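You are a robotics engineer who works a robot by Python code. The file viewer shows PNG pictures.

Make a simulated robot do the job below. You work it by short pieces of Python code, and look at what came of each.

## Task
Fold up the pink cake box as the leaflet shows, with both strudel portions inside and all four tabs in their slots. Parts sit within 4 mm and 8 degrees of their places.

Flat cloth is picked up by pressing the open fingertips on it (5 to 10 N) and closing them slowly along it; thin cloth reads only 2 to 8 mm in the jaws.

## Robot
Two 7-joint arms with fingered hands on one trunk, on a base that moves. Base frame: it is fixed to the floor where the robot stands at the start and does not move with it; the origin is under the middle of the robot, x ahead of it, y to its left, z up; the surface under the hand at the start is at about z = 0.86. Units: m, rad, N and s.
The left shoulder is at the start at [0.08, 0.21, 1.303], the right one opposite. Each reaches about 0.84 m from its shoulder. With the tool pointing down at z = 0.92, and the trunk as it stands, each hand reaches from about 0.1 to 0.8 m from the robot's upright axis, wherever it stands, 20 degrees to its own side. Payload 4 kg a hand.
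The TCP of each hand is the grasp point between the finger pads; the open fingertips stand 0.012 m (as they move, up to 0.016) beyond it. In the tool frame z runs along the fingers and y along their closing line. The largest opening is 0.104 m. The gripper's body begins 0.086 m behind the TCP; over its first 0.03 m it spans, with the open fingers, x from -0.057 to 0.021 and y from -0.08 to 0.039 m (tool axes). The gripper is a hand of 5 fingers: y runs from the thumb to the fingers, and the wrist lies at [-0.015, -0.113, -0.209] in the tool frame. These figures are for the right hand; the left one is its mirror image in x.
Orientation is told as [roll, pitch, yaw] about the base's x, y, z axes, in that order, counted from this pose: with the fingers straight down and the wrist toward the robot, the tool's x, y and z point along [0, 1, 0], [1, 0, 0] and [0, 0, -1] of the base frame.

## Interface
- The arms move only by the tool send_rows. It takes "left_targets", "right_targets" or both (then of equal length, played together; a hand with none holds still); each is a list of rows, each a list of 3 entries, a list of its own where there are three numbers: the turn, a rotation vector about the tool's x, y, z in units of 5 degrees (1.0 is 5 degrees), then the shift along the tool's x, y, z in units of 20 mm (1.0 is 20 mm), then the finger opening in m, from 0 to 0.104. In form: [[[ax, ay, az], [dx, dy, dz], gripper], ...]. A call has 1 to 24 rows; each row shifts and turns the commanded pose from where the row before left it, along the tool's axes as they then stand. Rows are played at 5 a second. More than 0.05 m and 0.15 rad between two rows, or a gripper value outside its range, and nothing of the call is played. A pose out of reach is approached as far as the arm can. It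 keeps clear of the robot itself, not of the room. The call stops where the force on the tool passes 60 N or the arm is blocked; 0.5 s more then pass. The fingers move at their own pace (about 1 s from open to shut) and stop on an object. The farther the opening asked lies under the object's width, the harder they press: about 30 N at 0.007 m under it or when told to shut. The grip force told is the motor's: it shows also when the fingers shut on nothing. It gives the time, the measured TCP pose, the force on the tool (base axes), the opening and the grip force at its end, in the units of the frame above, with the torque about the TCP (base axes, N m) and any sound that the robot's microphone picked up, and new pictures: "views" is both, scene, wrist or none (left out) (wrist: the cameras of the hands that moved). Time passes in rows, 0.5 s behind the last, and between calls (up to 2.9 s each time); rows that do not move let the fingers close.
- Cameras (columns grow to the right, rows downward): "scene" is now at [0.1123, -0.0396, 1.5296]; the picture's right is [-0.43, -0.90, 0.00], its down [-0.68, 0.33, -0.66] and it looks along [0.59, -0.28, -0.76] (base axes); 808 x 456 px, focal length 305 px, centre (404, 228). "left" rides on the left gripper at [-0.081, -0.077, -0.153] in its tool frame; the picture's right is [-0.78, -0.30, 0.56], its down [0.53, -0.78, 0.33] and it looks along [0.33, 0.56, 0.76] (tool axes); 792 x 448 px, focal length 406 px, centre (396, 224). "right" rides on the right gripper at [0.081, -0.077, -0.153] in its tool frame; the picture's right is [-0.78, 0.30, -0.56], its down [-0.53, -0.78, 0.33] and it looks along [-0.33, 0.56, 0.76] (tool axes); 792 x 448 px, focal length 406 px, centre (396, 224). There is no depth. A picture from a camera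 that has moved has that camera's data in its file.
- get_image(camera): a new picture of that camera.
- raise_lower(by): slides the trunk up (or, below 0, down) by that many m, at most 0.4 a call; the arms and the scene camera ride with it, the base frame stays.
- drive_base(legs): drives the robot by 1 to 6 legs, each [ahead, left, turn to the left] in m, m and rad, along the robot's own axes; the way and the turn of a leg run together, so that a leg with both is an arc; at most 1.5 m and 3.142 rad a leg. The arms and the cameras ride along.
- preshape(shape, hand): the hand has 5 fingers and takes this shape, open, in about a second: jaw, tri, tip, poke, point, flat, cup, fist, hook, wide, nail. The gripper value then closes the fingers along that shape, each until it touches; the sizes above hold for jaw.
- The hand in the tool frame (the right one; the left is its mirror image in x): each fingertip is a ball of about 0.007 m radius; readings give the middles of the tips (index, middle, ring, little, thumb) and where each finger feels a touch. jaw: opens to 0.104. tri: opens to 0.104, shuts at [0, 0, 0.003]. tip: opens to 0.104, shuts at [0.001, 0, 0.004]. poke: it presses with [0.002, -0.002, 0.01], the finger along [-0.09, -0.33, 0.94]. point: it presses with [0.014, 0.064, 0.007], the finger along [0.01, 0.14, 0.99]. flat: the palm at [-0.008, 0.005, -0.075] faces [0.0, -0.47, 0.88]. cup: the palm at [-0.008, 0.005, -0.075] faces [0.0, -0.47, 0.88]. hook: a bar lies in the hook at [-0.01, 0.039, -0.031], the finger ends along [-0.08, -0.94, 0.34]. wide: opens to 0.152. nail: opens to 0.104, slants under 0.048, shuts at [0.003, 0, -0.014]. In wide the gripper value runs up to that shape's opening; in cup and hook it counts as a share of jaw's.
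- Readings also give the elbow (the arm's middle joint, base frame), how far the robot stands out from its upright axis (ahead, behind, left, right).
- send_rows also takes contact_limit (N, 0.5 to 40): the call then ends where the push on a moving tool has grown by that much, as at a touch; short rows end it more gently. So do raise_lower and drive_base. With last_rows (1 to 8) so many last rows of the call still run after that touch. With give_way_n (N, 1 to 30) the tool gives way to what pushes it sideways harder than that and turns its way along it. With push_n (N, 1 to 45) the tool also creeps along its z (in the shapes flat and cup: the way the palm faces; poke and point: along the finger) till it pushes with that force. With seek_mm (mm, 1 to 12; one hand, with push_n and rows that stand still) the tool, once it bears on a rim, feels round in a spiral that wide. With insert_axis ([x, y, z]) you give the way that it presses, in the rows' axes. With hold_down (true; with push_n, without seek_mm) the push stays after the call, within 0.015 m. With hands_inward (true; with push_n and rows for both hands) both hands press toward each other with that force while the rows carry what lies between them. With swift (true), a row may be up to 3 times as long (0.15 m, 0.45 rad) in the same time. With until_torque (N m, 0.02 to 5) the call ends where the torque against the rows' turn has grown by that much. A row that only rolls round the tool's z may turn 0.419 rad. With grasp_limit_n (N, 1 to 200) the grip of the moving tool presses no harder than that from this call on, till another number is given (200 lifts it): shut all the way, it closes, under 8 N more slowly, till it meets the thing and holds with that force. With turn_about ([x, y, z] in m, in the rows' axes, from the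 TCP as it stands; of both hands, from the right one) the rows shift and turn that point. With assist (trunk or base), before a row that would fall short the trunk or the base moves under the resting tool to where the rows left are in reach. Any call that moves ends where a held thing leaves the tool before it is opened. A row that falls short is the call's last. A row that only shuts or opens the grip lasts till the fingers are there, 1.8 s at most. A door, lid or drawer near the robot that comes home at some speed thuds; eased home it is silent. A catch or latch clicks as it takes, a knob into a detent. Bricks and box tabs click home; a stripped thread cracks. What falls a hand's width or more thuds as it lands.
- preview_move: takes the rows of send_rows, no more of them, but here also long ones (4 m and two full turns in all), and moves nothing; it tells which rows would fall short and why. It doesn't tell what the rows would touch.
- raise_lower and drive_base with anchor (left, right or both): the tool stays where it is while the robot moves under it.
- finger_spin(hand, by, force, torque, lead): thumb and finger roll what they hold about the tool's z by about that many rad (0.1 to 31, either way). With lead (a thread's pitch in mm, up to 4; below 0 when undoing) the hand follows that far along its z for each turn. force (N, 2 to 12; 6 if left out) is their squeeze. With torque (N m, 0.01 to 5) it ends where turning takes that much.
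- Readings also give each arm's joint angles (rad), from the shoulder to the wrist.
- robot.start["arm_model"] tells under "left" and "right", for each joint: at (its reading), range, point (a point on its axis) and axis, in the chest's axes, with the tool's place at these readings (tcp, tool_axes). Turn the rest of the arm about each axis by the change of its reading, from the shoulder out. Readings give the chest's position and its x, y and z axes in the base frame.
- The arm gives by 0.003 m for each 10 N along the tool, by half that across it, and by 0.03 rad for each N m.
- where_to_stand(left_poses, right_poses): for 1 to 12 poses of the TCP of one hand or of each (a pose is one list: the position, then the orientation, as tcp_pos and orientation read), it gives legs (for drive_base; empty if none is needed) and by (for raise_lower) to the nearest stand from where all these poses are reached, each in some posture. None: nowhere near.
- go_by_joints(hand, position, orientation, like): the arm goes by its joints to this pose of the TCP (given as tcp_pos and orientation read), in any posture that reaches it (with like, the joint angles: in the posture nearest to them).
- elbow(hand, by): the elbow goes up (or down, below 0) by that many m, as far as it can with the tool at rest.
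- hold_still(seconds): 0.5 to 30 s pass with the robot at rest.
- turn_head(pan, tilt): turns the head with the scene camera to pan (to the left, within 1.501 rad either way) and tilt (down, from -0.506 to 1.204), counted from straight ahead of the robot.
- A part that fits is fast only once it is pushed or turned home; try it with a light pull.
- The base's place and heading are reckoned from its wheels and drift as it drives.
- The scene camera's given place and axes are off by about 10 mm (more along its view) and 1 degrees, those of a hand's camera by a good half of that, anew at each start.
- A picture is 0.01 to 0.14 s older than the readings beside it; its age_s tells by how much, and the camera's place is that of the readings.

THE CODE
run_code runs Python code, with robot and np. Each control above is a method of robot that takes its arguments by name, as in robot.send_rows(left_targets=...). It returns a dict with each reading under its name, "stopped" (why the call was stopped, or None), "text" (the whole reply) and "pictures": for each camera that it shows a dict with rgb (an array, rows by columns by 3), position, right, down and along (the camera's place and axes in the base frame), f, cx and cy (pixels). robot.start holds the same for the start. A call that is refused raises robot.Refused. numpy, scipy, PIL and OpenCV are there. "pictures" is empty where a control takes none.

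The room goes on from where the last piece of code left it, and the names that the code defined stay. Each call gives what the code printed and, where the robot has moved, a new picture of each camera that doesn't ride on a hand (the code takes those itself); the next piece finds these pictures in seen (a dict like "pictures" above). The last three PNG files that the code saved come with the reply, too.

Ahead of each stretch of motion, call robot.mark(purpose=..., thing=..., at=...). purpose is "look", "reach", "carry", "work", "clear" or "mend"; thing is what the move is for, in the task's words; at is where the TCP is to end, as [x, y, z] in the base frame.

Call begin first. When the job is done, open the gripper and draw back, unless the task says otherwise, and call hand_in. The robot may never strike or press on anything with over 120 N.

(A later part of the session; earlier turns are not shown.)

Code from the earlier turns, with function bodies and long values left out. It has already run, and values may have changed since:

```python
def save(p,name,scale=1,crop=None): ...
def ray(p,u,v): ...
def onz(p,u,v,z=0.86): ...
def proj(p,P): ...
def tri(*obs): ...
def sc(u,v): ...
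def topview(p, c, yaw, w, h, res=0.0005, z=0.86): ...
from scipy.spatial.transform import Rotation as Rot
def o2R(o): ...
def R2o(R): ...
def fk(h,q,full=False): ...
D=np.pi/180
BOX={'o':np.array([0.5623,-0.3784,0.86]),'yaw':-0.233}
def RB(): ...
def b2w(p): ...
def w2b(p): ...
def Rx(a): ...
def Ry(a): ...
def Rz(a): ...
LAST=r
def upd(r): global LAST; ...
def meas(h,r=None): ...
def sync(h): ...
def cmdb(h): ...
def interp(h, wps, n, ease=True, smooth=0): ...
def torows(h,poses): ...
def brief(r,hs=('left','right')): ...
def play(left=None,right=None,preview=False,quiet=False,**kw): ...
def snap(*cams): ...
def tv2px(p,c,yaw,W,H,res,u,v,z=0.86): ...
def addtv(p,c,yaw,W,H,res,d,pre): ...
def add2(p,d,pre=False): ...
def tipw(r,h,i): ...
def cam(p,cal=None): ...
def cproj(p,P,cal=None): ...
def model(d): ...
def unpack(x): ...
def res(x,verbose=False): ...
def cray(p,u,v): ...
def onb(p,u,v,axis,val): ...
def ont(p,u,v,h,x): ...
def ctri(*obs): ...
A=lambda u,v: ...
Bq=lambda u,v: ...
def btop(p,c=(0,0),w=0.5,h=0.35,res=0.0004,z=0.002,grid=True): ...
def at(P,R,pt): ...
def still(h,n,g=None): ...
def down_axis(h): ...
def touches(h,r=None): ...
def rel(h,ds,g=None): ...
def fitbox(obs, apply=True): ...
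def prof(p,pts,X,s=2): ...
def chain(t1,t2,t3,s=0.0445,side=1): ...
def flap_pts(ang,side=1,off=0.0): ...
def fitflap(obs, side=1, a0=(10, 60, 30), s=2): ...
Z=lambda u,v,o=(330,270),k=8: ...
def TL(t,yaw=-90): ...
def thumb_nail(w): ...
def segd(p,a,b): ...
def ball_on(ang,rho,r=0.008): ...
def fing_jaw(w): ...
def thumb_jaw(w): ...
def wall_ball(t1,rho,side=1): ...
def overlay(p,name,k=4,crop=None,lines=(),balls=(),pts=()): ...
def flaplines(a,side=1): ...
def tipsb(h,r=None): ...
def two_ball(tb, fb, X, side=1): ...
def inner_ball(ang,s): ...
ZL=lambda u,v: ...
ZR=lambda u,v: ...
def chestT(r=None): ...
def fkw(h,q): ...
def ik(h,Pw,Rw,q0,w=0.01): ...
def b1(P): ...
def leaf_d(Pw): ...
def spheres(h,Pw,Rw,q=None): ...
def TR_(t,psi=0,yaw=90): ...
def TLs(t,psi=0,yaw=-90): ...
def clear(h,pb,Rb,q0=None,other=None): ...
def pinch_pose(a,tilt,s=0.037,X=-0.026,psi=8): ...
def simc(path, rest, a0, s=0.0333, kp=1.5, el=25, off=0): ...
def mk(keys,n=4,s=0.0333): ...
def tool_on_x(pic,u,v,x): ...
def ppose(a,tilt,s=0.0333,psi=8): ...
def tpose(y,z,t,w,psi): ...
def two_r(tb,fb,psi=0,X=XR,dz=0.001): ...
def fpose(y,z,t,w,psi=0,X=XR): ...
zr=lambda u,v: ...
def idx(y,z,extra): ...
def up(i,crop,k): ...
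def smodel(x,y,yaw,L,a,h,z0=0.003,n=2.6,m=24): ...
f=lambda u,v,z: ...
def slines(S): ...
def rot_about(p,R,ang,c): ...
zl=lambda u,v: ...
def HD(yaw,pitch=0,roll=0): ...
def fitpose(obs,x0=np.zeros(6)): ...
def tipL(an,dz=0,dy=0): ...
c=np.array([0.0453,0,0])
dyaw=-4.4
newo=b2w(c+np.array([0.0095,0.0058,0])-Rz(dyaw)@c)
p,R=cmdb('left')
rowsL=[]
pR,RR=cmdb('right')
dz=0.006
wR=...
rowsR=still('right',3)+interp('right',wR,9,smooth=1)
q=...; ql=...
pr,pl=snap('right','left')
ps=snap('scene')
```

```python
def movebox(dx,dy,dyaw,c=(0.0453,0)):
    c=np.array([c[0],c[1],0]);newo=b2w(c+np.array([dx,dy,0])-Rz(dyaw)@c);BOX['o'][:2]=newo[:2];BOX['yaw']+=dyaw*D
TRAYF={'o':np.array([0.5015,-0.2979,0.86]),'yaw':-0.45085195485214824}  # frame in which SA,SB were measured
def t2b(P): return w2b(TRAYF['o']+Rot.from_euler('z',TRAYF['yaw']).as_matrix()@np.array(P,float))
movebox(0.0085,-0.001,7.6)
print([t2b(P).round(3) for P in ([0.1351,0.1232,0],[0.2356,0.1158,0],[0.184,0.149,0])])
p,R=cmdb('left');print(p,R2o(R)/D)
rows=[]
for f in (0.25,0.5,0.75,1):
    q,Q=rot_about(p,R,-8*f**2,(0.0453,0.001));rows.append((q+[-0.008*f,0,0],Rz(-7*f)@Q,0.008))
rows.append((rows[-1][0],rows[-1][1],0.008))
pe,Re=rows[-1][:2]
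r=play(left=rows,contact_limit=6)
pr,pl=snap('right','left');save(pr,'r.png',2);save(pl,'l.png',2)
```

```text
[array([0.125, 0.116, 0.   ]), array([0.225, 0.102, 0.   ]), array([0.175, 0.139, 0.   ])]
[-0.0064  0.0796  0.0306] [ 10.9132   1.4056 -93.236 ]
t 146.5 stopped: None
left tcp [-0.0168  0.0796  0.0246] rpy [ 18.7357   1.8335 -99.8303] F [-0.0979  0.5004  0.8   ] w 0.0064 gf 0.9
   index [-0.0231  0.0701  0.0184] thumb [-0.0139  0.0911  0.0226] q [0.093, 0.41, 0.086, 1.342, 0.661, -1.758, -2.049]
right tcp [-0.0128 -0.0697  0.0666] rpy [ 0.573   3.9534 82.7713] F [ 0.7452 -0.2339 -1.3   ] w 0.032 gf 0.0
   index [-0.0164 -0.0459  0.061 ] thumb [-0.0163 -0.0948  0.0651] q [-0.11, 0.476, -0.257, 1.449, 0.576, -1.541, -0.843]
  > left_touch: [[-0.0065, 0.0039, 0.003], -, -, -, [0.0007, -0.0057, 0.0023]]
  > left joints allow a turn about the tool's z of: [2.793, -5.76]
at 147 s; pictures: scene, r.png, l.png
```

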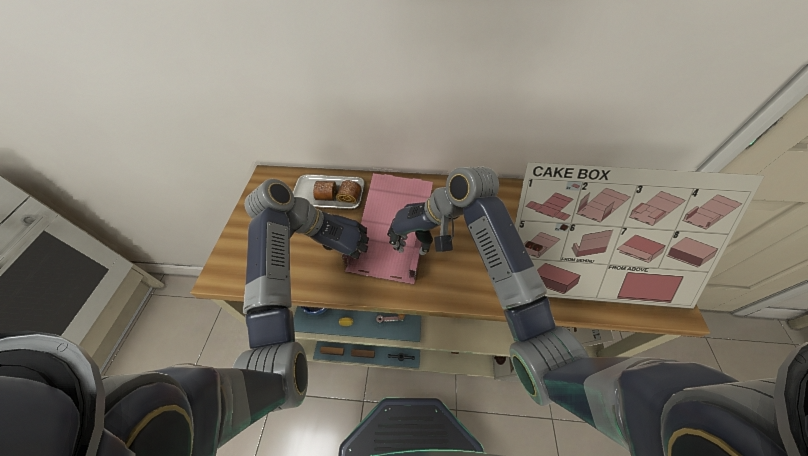

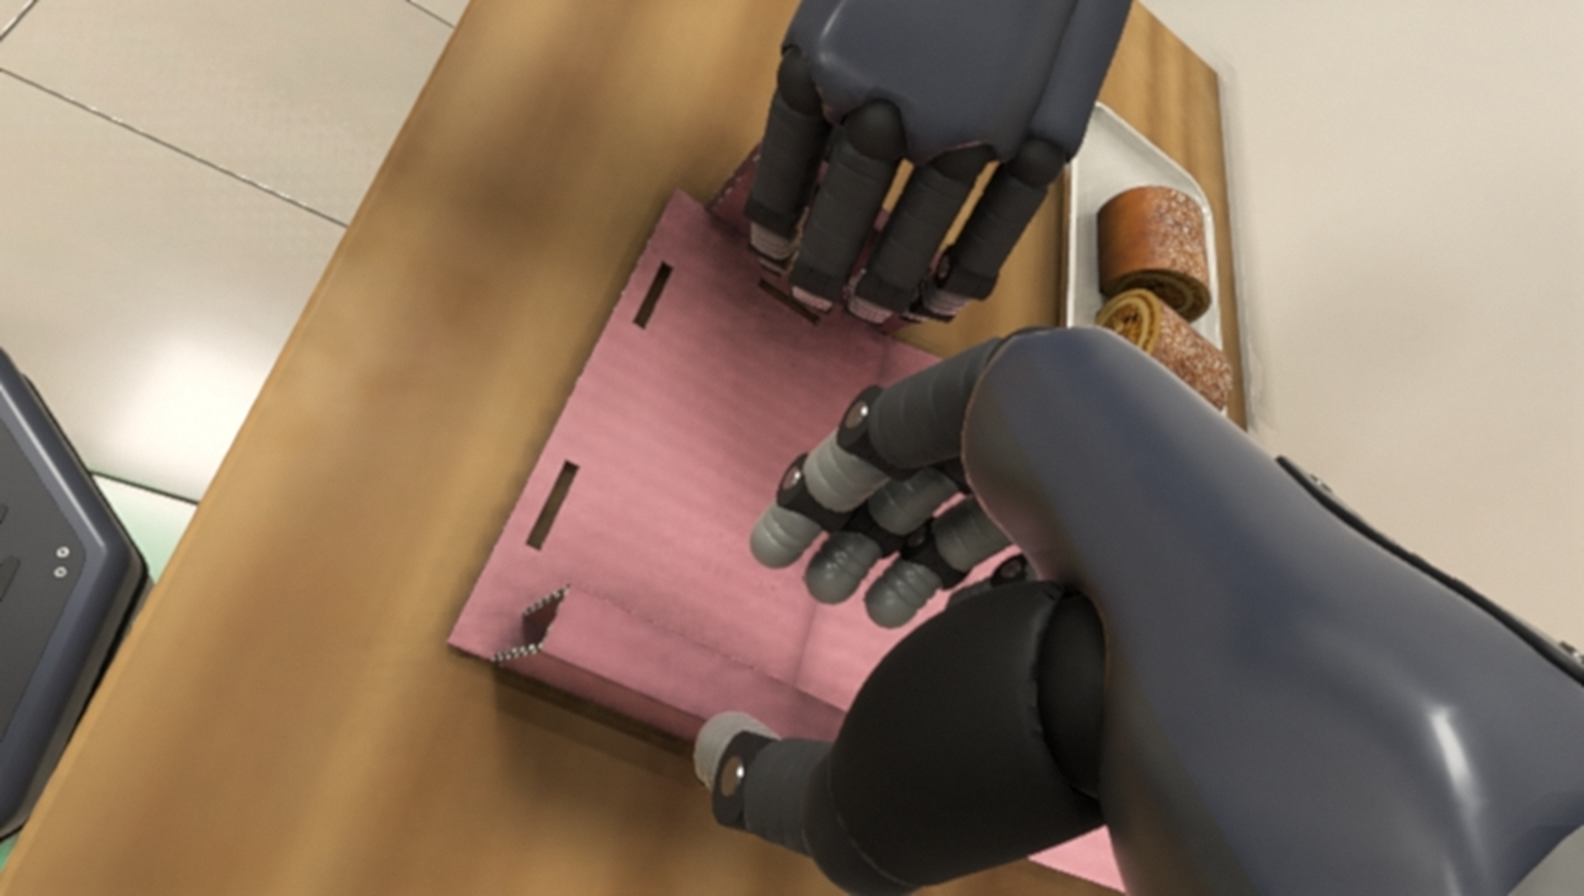

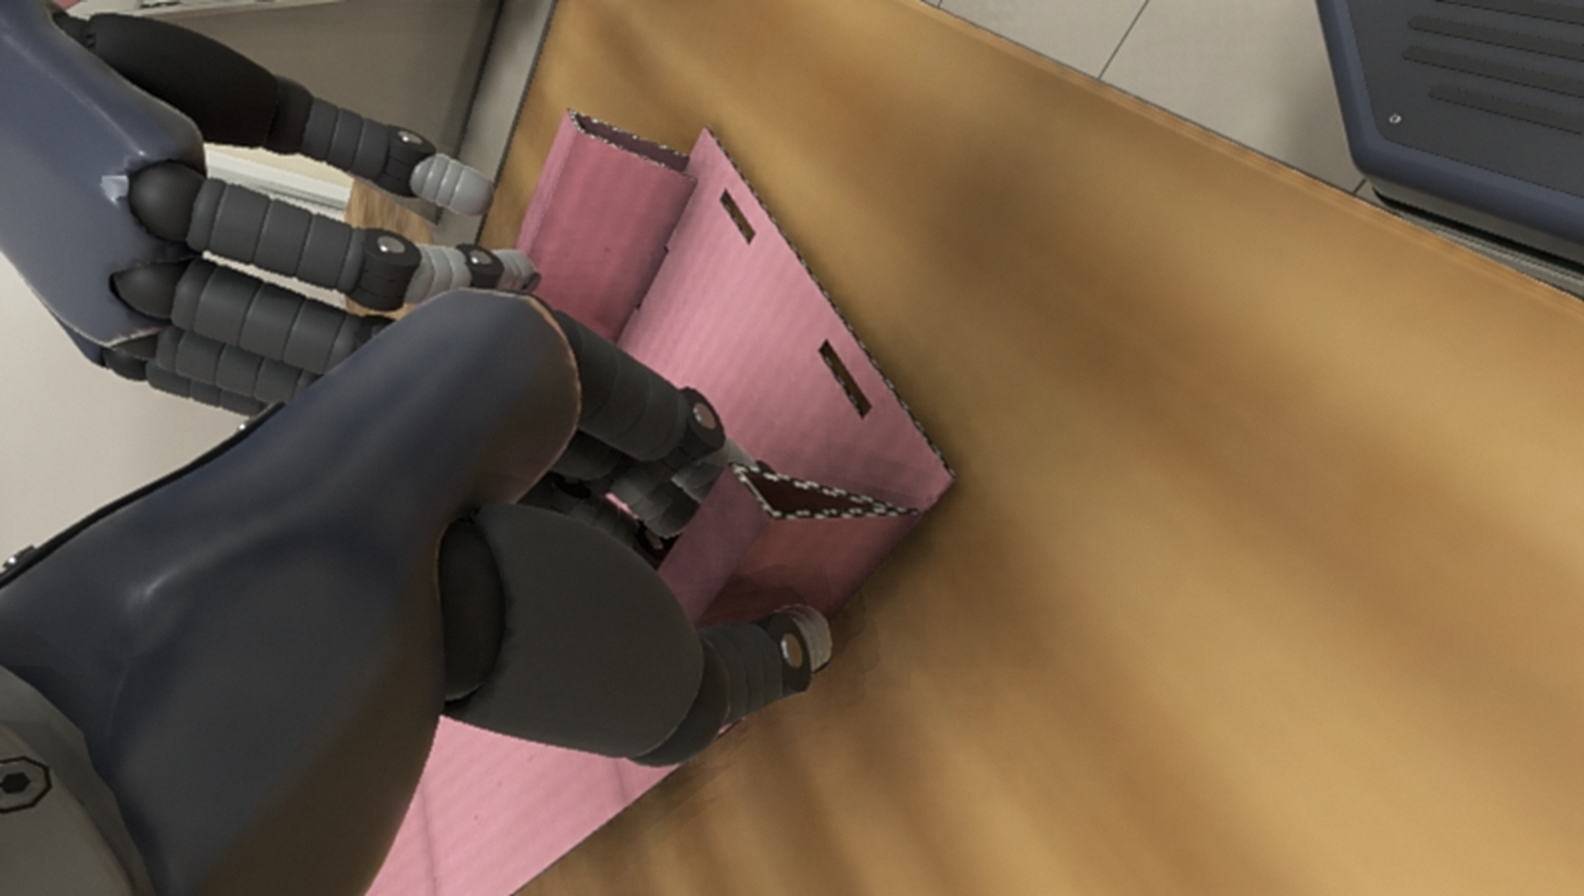

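```python
x=fitpose([(pl,'FR',708,127),(pl,'FL',955,476),(pl,'SFR',738,217),(pl,'SFL',845,379),(pl,'LRF',921,513),(pl,(-0.0432,-0.0865,0.0465),569,109)],np.zeros(6))
fitbox([(pr,'FR',448,641),(pr,'FL',679,189),(pr,'SFR',552,505),(pr,'SFL',652,295),(pr,'SL',790,302),(pr,'RRF',495,658)],apply=False)
fitbox([(pl,'FR',708,127),(pl,'FL',955,476),(pl,'SFR',738,217),(pl,'SFL',845,379),(pl,'LRF',921,513)])
a=fitflap([(pl,[('FR',708,127),('FL',955,476),('SFL',845,379),('LRF',921,513),('c2f',772,516),('c3f',733,464),('ef',893,513)])],1,(95,70,125))
def lidchain(b1_,b2_,b3_,s=0.0478):
    a=np.cumsum([b1_,b2_,b3_])*D;P=[np.array([0.0453,0.001])]
    for l,x in zip([0.0495,0.0917,s],a): P.append(P[-1]+l*np.array([np.cos(x),np.sin(x)]))
    return np.array(P)
def lidlines(b):
    C=lidchain(*b);return [[(x,y,z) for x,z in C] for y in (-0.0841,0.0841)]+[[(x,-0.0841,z),(x,0.0841,z)] for x,z in C]
ps=snap('scene');overlay(ps,'s.png',9,(320,160,470,290),lines=lidlines((10,0,0)))
overlay(pl,'l.png',2,lines=lidlines((10,0,0)))
```

```text
[-0.012   0.0009  0.0012] [ 1.7  1.2 -2.3] [-0.6  0.5 -0.9  0.4  0.4 -0.1 -0.  -0.9  0.9  0.2  0.2 -0.2]
shift [-0.0121 -0.0013  0.    ] dyaw -2.970576746232448 res [ 0.5  0.1 -1.1 -0.5  1.1 -0.3  1.   0.1  0.3  0.1 -1.5  0.3]
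shift [-0.0102 -0.0017  0.    ] dyaw -3.147103036230776 res [-1.6 -0.4 -0.7  1.  -0.  -0.4  0.4 -0.3  1.  -0.3]
angles [ 84.9  74.9 119.8] +- [0.5 1.8 1.9] cost 23.4 shifts [array([-0.0004,  0.0009,  0.0005])]
[[0.084, 0.001], [0.088, 0.0453], [0.0742, 0.0504], [0.0816, 0.0065]]
at 147 s; pictures: s.png, l.png
```

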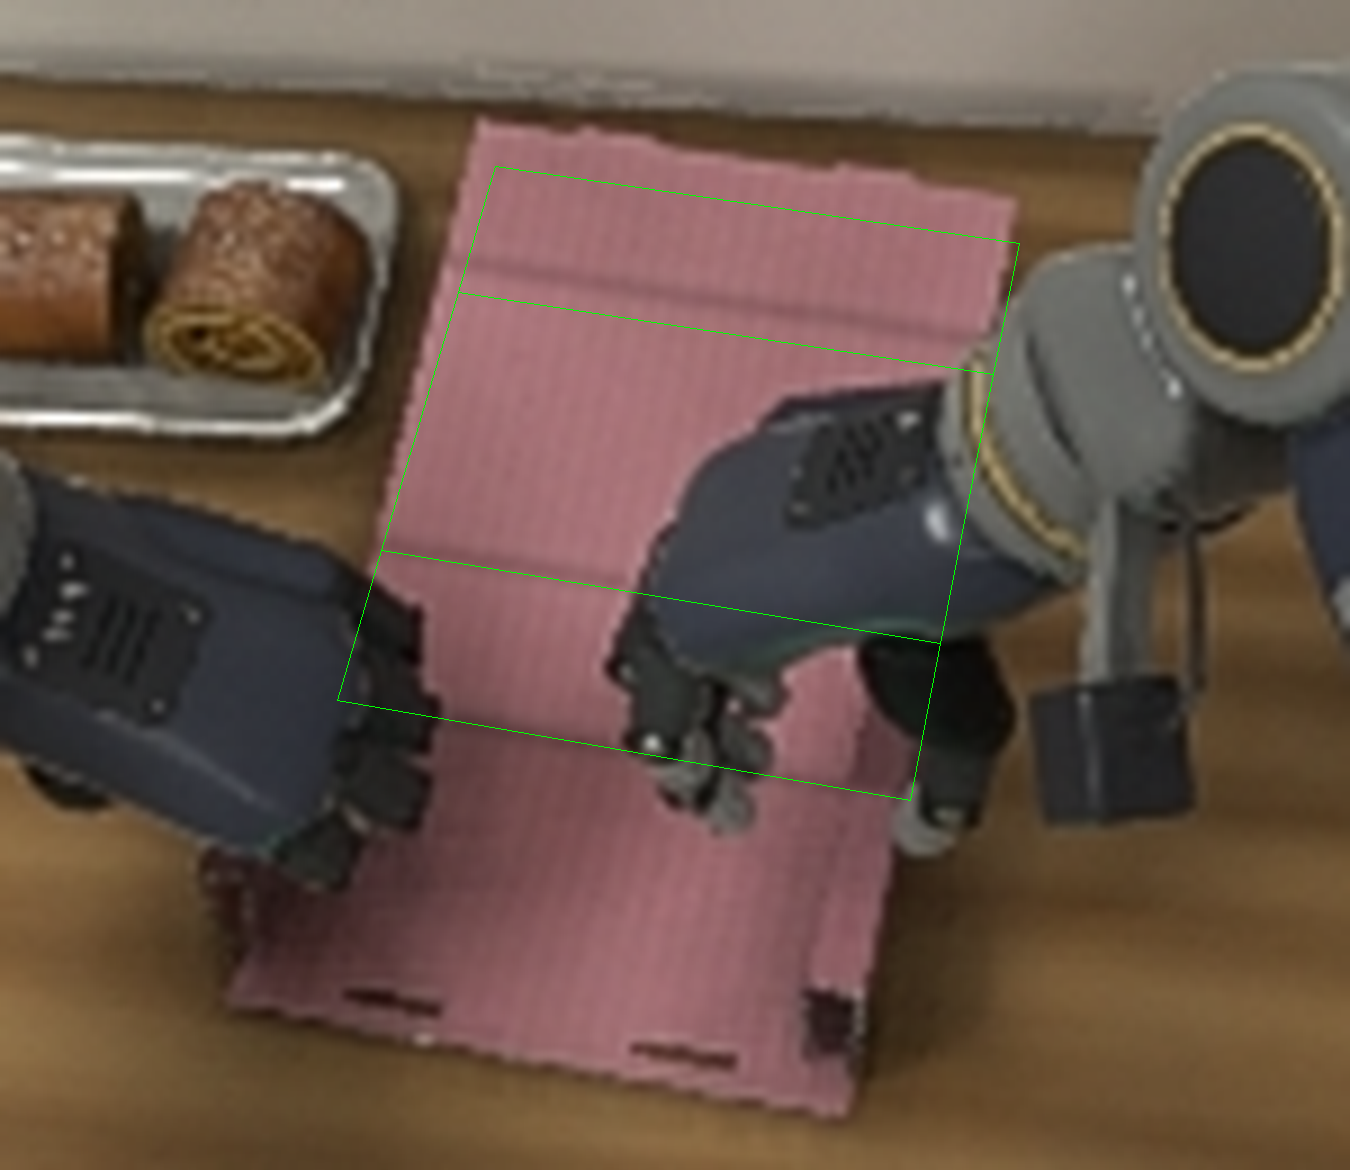

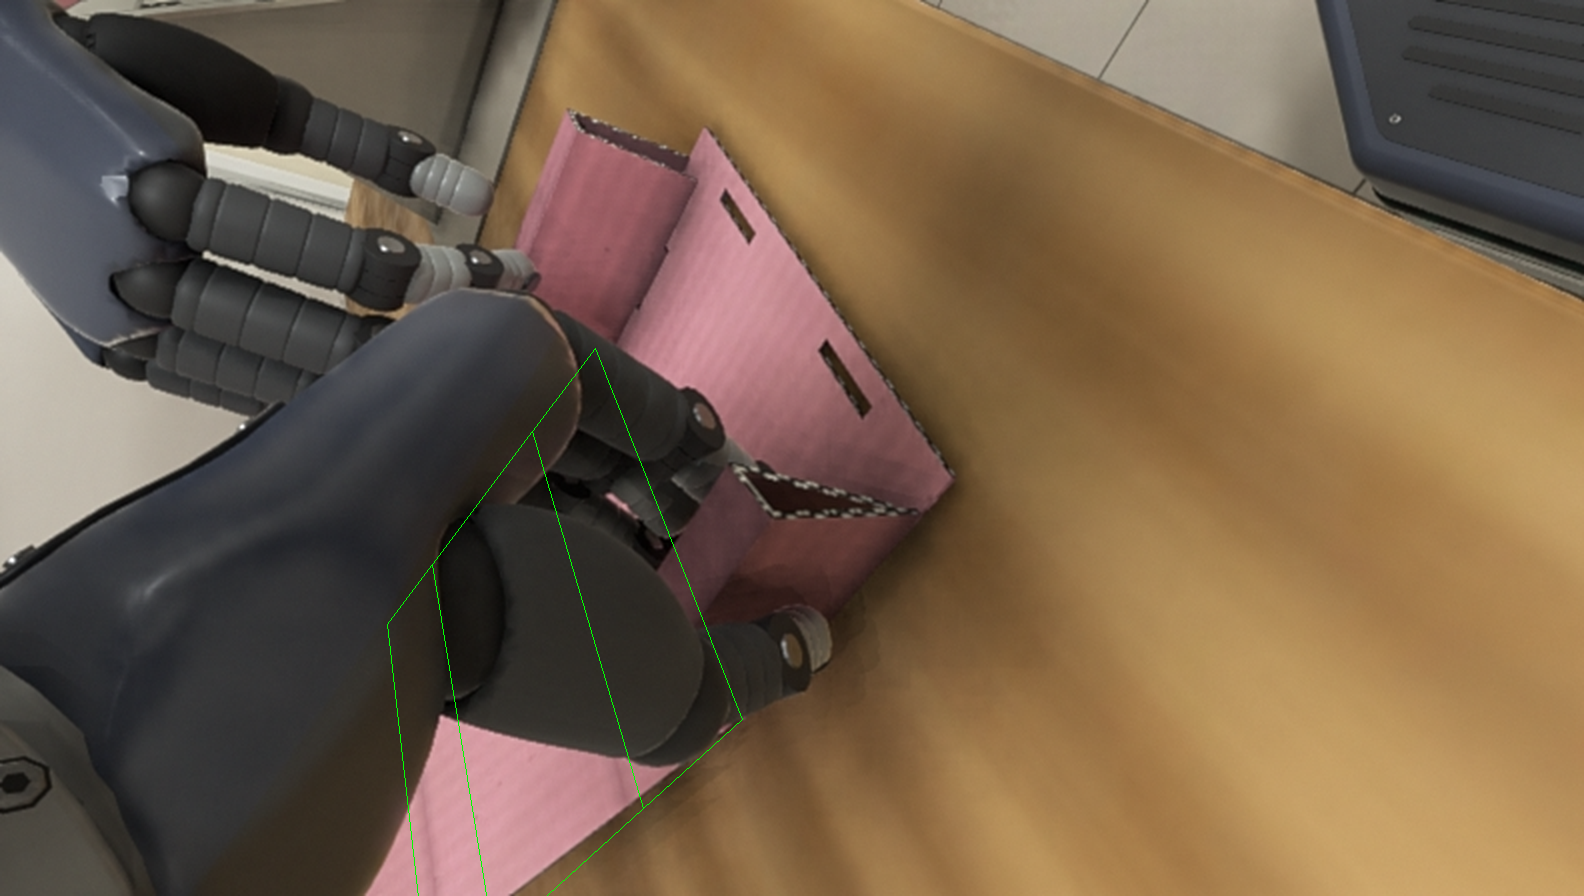

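```python
sync('left');sync('right')
def lpose(y,z,t,w,psi=0,X=-0.008,yaw=-90):
    R=Ry(-psi)@TL(t,yaw);return (at([X,y,z],R,fing_jaw(w)),R,w)
print(cmdb('left')[0],R2o(cmdb('left')[1])/D,cmdb('right')[0])
rowsL=[lpose(0.058,0.023,1,0.024,17,-0.008,-95.5),lpose(0.048,0.030,-3,0.038,14,-0.008,-94),lpose(0.050,0.043,-9,0.038,11,-0.008,-92.5),lpose(0.057,0.056,-15.5,0.034,8,-0.008,-91),lpose(0.066,0.066,-22,0.024,5),lpose(0.073,0.071,-27,0.012,3),lpose(0.076,0.072,-31,0.006,1),lpose(0.0765,0.072,-33,0.006,0),lpose(0.077,0.071,-34,0.006,0),lpose(0.077,0.070,-34,0.010,0)]
rowsR=interp('right',[(np.array([-0.007,-0.0755,0.052]),TR_(5,0),0.032),(np.array([-0.009,-0.0755,0.0195]),TR_(6,0),0.032)],10,smooth=1)
print(clear('left',*rowsL[-1][:2]))
robot.mark(purpose='mend',thing='left side tab of the cake box',at=b2w(rowsL[-1][0]).tolist())
r=play(left=rowsL,right=rowsR,quiet=True,grasp_limit_n=6)
r=play(right=still('right',4),push_n=12,hold_down=True)
print(tipsb('left'))
pr,pl=snap('right','left');save(pr,'r.png',2);save(pl,'l.png',2)
```

```text
[-0.0111  0.0808  0.0246] [ 18.7357   1.8335 -96.6832] [ 0.0011 -0.068   0.0666]
(array([ 0.27,  0.77,  0.13,  0.63,  1.01, -2.01, -1.95]), np.float64(0.0002), 'hands', np.float64(0.059), 'leaf', np.float64(0.336))
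t 151.0 stopped: None
left tcp [-0.0097  0.0905  0.0658] rpy [  0.1719 -33.6899 -90.5526] F [-0.5724  0.5024 -1.9   ] w 0.0168 gf 5.5
   index [-0.015   0.0777  0.07  ] thumb [-0.01    0.1016  0.0557] q [0.264, 0.763, 0.143, 0.632, 0.995, -2.014, -1.962]
right tcp [-0.0096 -0.0735  0.019 ] rpy [-0.1719  5.4431 89.9291] F [-0.2384  1.6593 12.9   ] w 0.0305 gf 0.2
   index [-0.0148 -0.0524  0.0126] thumb [-0.0106 -0.0979  0.0179] q [-0.099, 0.414, -0.281, 1.374, 0.569, -1.454, -0.972]
  > left_mean force: [-0.58, 1.57, -1.7]
  > left_touch: [[-0.0053, 0.0063, 0.0013], [0.0123, 0.008, 0.0018], [0.0275, 0.011, -0.0023], -, [0.0002, -0.0115, 0.0055]]
  > right_mean force: [0.66, 0.82, 9.26]
  > right_still pressing with: 12
  > right_touch: [[0.0105, 0.0229, 0.0118], -, -, -, -]
  > right joints allow a turn about the tool's z of: [3.665, -1.92]
[array([-0.015 ,  0.0777,  0.07  ]), array([0.002 , 0.0767, 0.0711]), array([0.0178, 0.0769, 0.0746]), array([0.0335, 0.0867, 0.0843]), array([-0.01  ,  0.1016,  0.0557])]
at 151 s; pictures: scene, r.png, l.png
```

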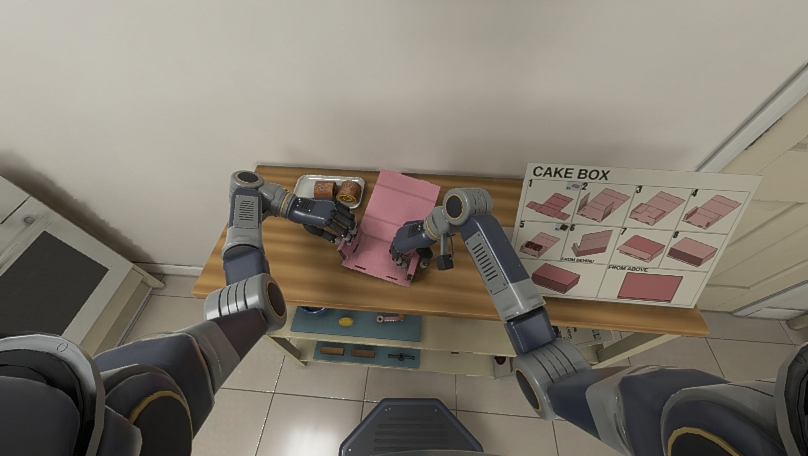

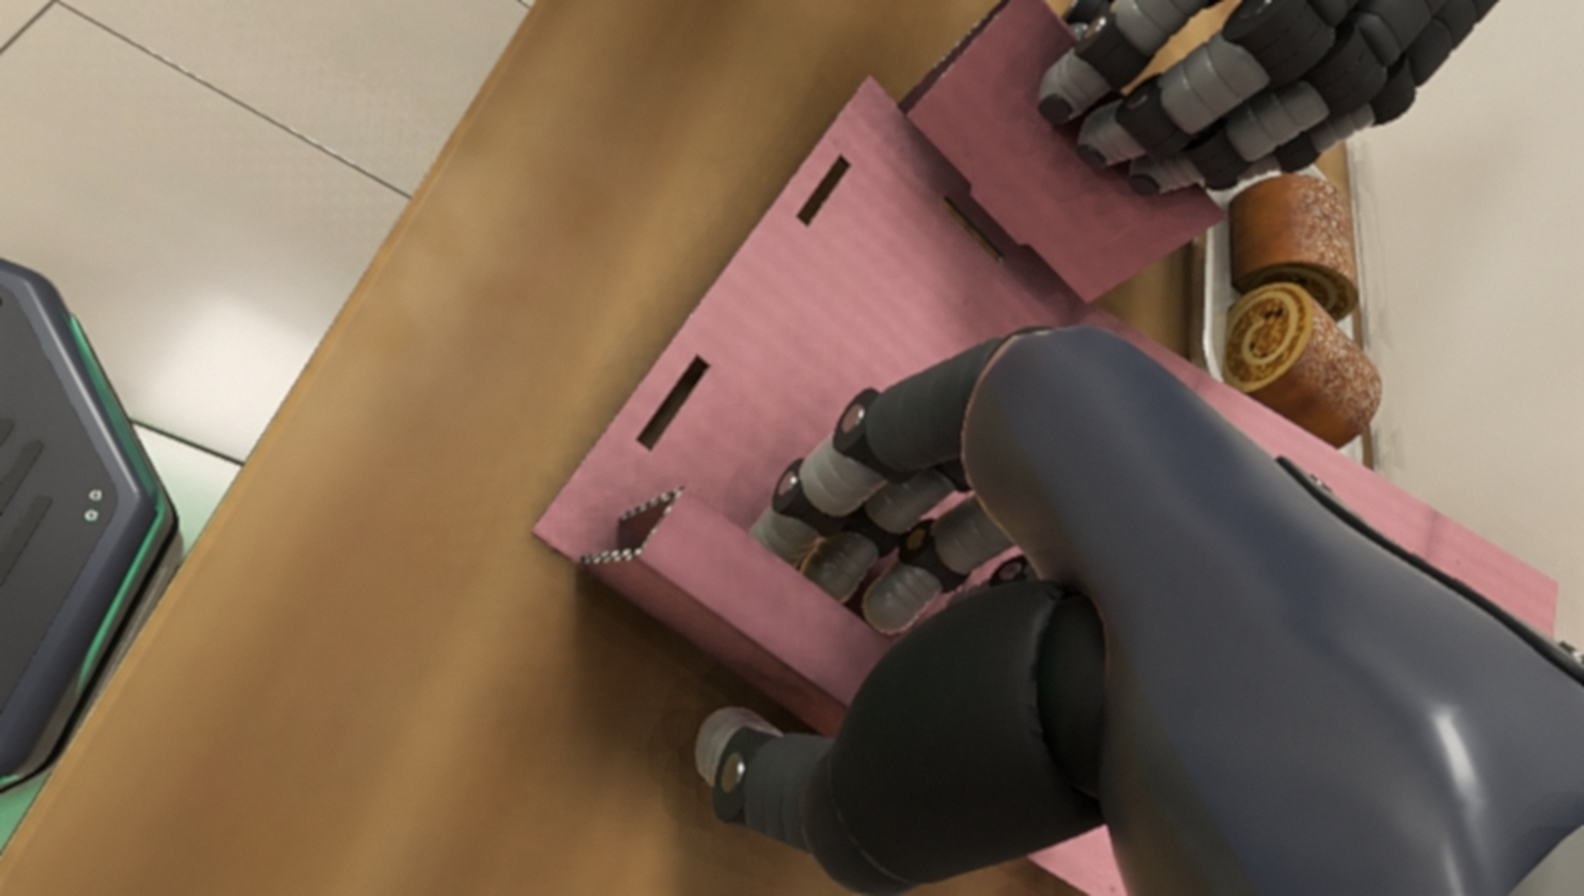

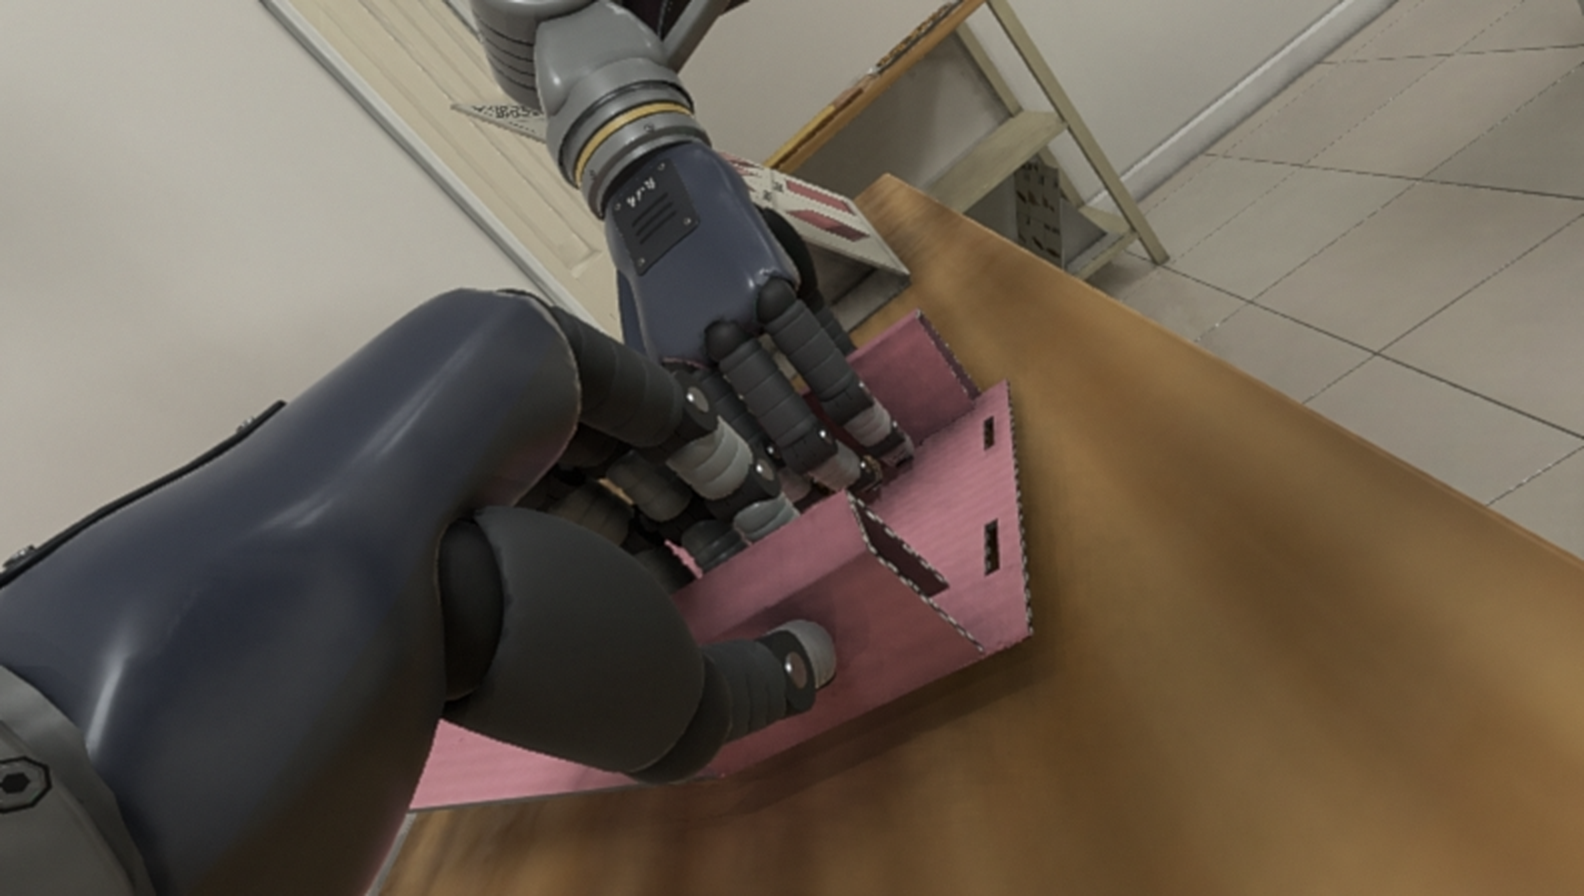

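```python
x=fitpose([(pr,'FR',533,529),(pr,'FL',869,75),(pr,'SFR',673,402),(pr,'SFL',823,190),(pr,'SL',973,228),(pr,'RRF',581,562),(pr,'LRF',899,106),(pl,'FR',1008,380),(pl,'FL',1031,634),(pl,'SFR',989,433),(pl,'SFL',991,547),(pl,'LRF',984,652),(pl,(-0.0432,-0.0865,0.0465),918,311)],np.zeros(6))
save(pl,'l.png',8,(390,220,530,340));save(pr,'r.png',6,(420,0,640,170))
```

```text
[-0.0044  0.0005  0.0056] [ 7.2  2.3 -5.5] [ 2.7  0.6  4.6  1.6  3.4  0.6  4.   1.6  1.1  4.5 -0.1 -0.6  2.3  0.5
  1.8 -1.6  2.4 -2.9  3.1 -0.5  4.3 -0.8  5.1 -1.3  2.6 -0.5]
at 151 s; pictures: l.png, r.png
```

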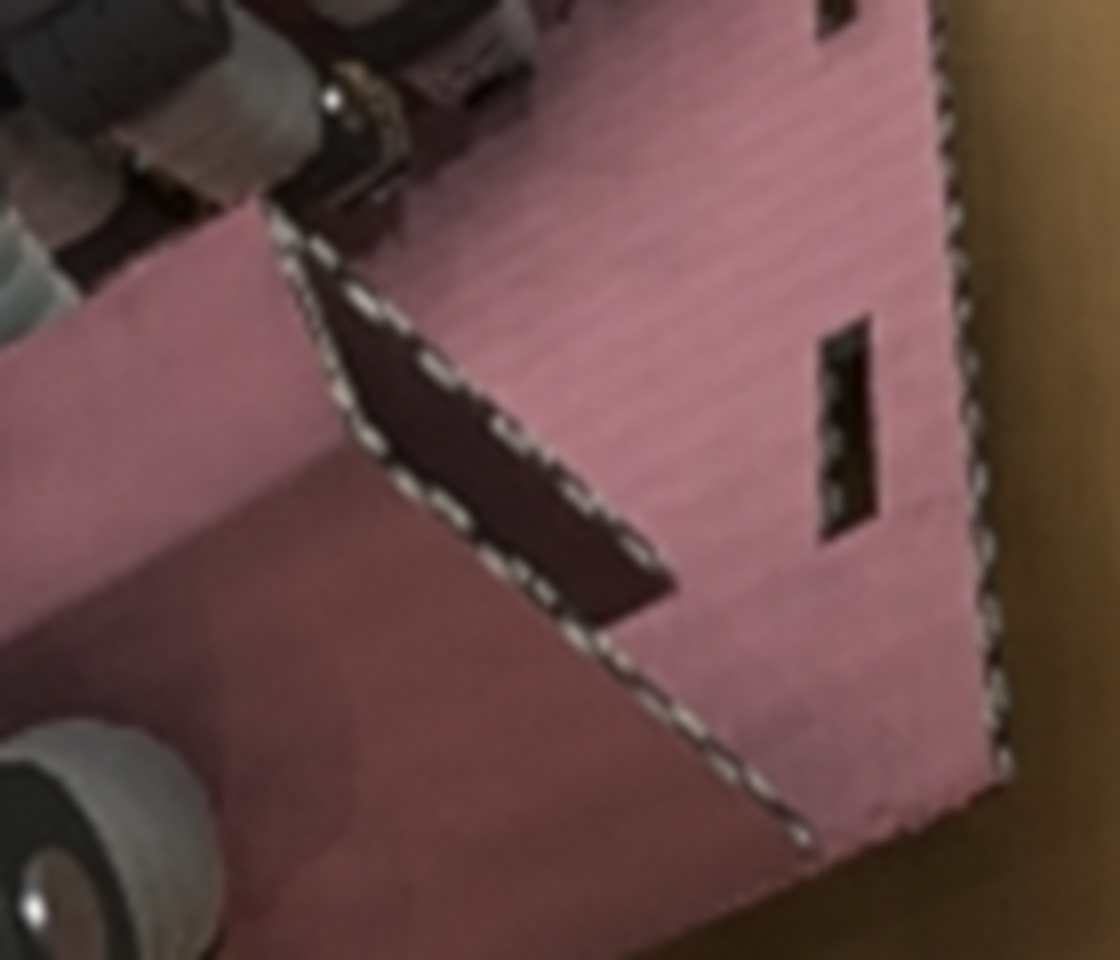

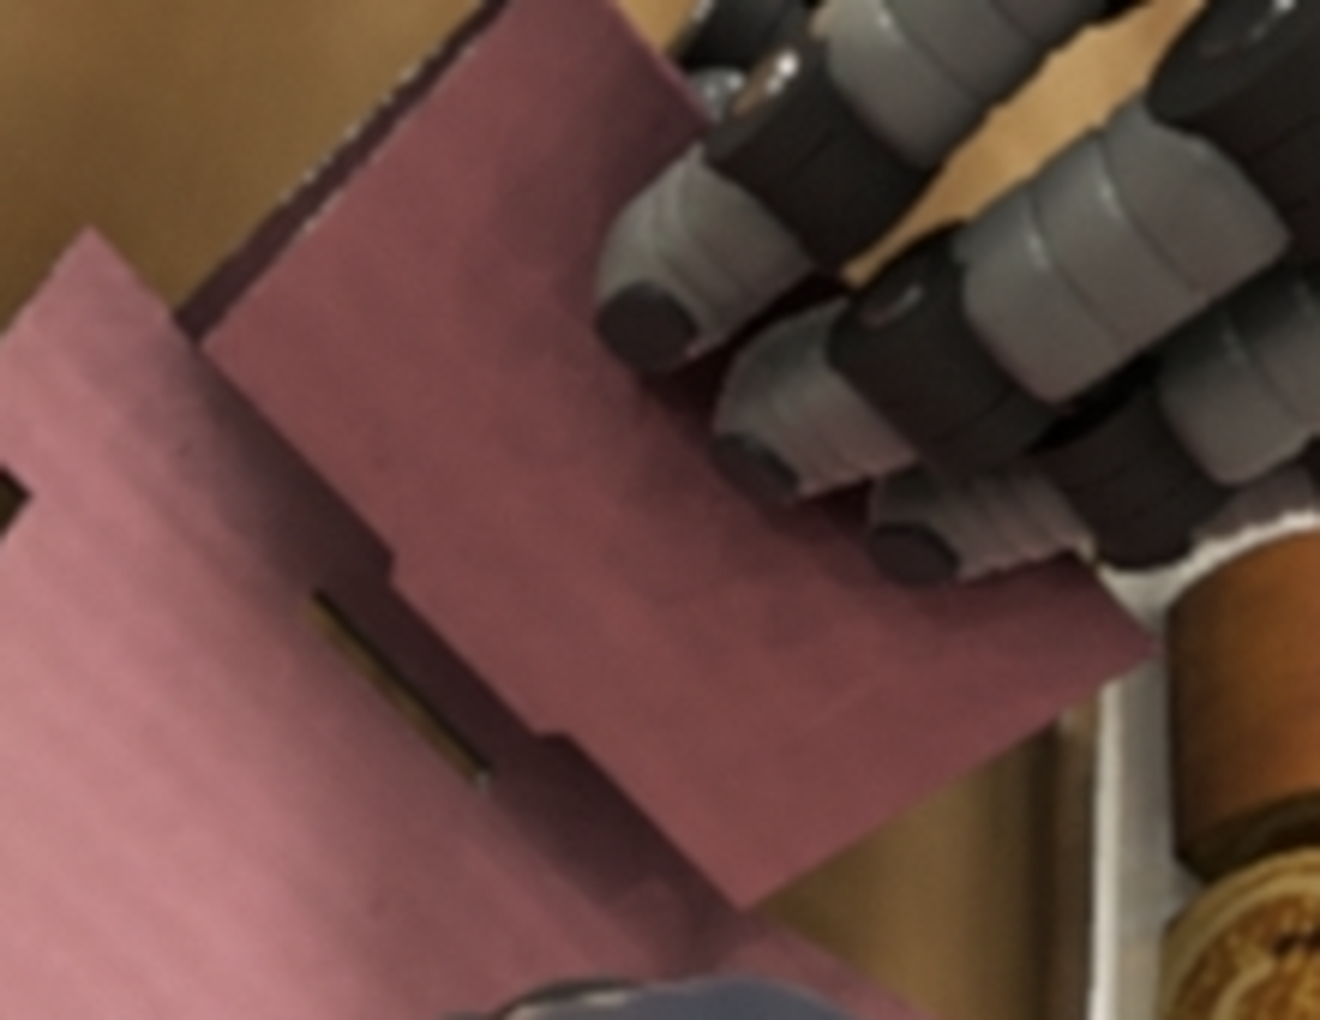

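```python
movebox(-0.0044,0.0005,-5.5)
sync('left');p,R=cmdb('left');f0=p+R@fing_jaw(0.010);print(f0,R2o(R)/D)
X0=f0[0]
rowsL=[lpose(f0[1],f0[2]-0.007,-34,0.010,1,X0,-86),lpose(f0[1],f0[2]-0.014,-33,0.010,2.5,X0,-87),lpose(f0[1]-0.005,f0[2]-0.013,-33,0.024,4,X0+0.002,-88),lpose(f0[1]-0.008,f0[2]-0.008,-33,0.030,5.5,X0+0.004,-89),lpose(0.070,0.070,-33,0.030,7,-0.007),lpose(0.076,0.078,-34,0.030,7,-0.005),lpose(0.082,0.080,-34,0.016,7,-0.005),lpose(0.084,0.080,-34,0.006,7,-0.005),lpose(0.084,0.080,-34,0.006,7,-0.005),lpose(0.084,0.079,-34,0.006,7,-0.005),lpose(0.083,0.077,-34,0.006,7,-0.005),lpose(0.082,0.073,-34,0.010,7,-0.005)]
print(clear('left',*rowsL[-1][:2]),clear('left',*lpose(0.072,0.053,-34,0.010,7,-0.005)[:2]))
r=play(left=rowsL)
print(tipsb('left'))
pr,pl=snap('right','left');save(pr,'r.png',2);save(pl,'l.png',2)
```

```text
[-0.0127  0.0726  0.0691] [  0.1719 -33.6899 -85.0526]
(array([ 0.31,  0.85,  0.02,  0.48,  1.05, -2.01, -2.14]), np.float64(0.0001), 'hands', np.float64(0.091), 'leaf', np.float64(0.347)) (array([ 0.27,  0.85,  0.1 ,  0.43,  0.97, -1.98, -2.2 ]), np.float64(0.0001), 'hands', np.float64(0.077), 'leaf', np.float64(0.337))
t 153.8 stopped: None
left tcp [-0.0023  0.0933  0.0698] rpy [  8.5944 -34.091  -94.3345] F [-0.3769 -0.3434  0.7   ] w 0.0093 gf 0.1
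   index [-0.0083  0.0815  0.0723] thumb [-0.0013  0.1008  0.0606] q [0.323, 0.845, -0.024, 0.501, 1.107, -2.0, -2.129]
right tcp [ 0.0007 -0.0807  0.0154] rpy [-0.0573  5.5577 95.5437] F [-0.5309 -0.6694 10.6   ] w 0.0319 gf 0.1
   index [-0.0067 -0.0589  0.009 ] thumb [ 0.0021 -0.105   0.0143] q [-0.098, 0.41, -0.279, 1.367, 0.567, -1.45, -0.981]
  > right_still pressing with: 12
  > right_touch: [[0.0098, 0.0235, 0.012], [-0.0068, 0.0222, 0.0118], -, -, -]
  > left joints allow a turn about the tool's z of: [0.349, -3.491]
[array([-0.0083,  0.0815,  0.0723]), array([0.008 , 0.0817, 0.074 ]), array([0.025 , 0.0834, 0.0798]), array([0.0373, 0.0887, 0.0929]), array([-0.0013,  0.1008,  0.0606])]
at 154 s; pictures: scene, r.png, l.png
```

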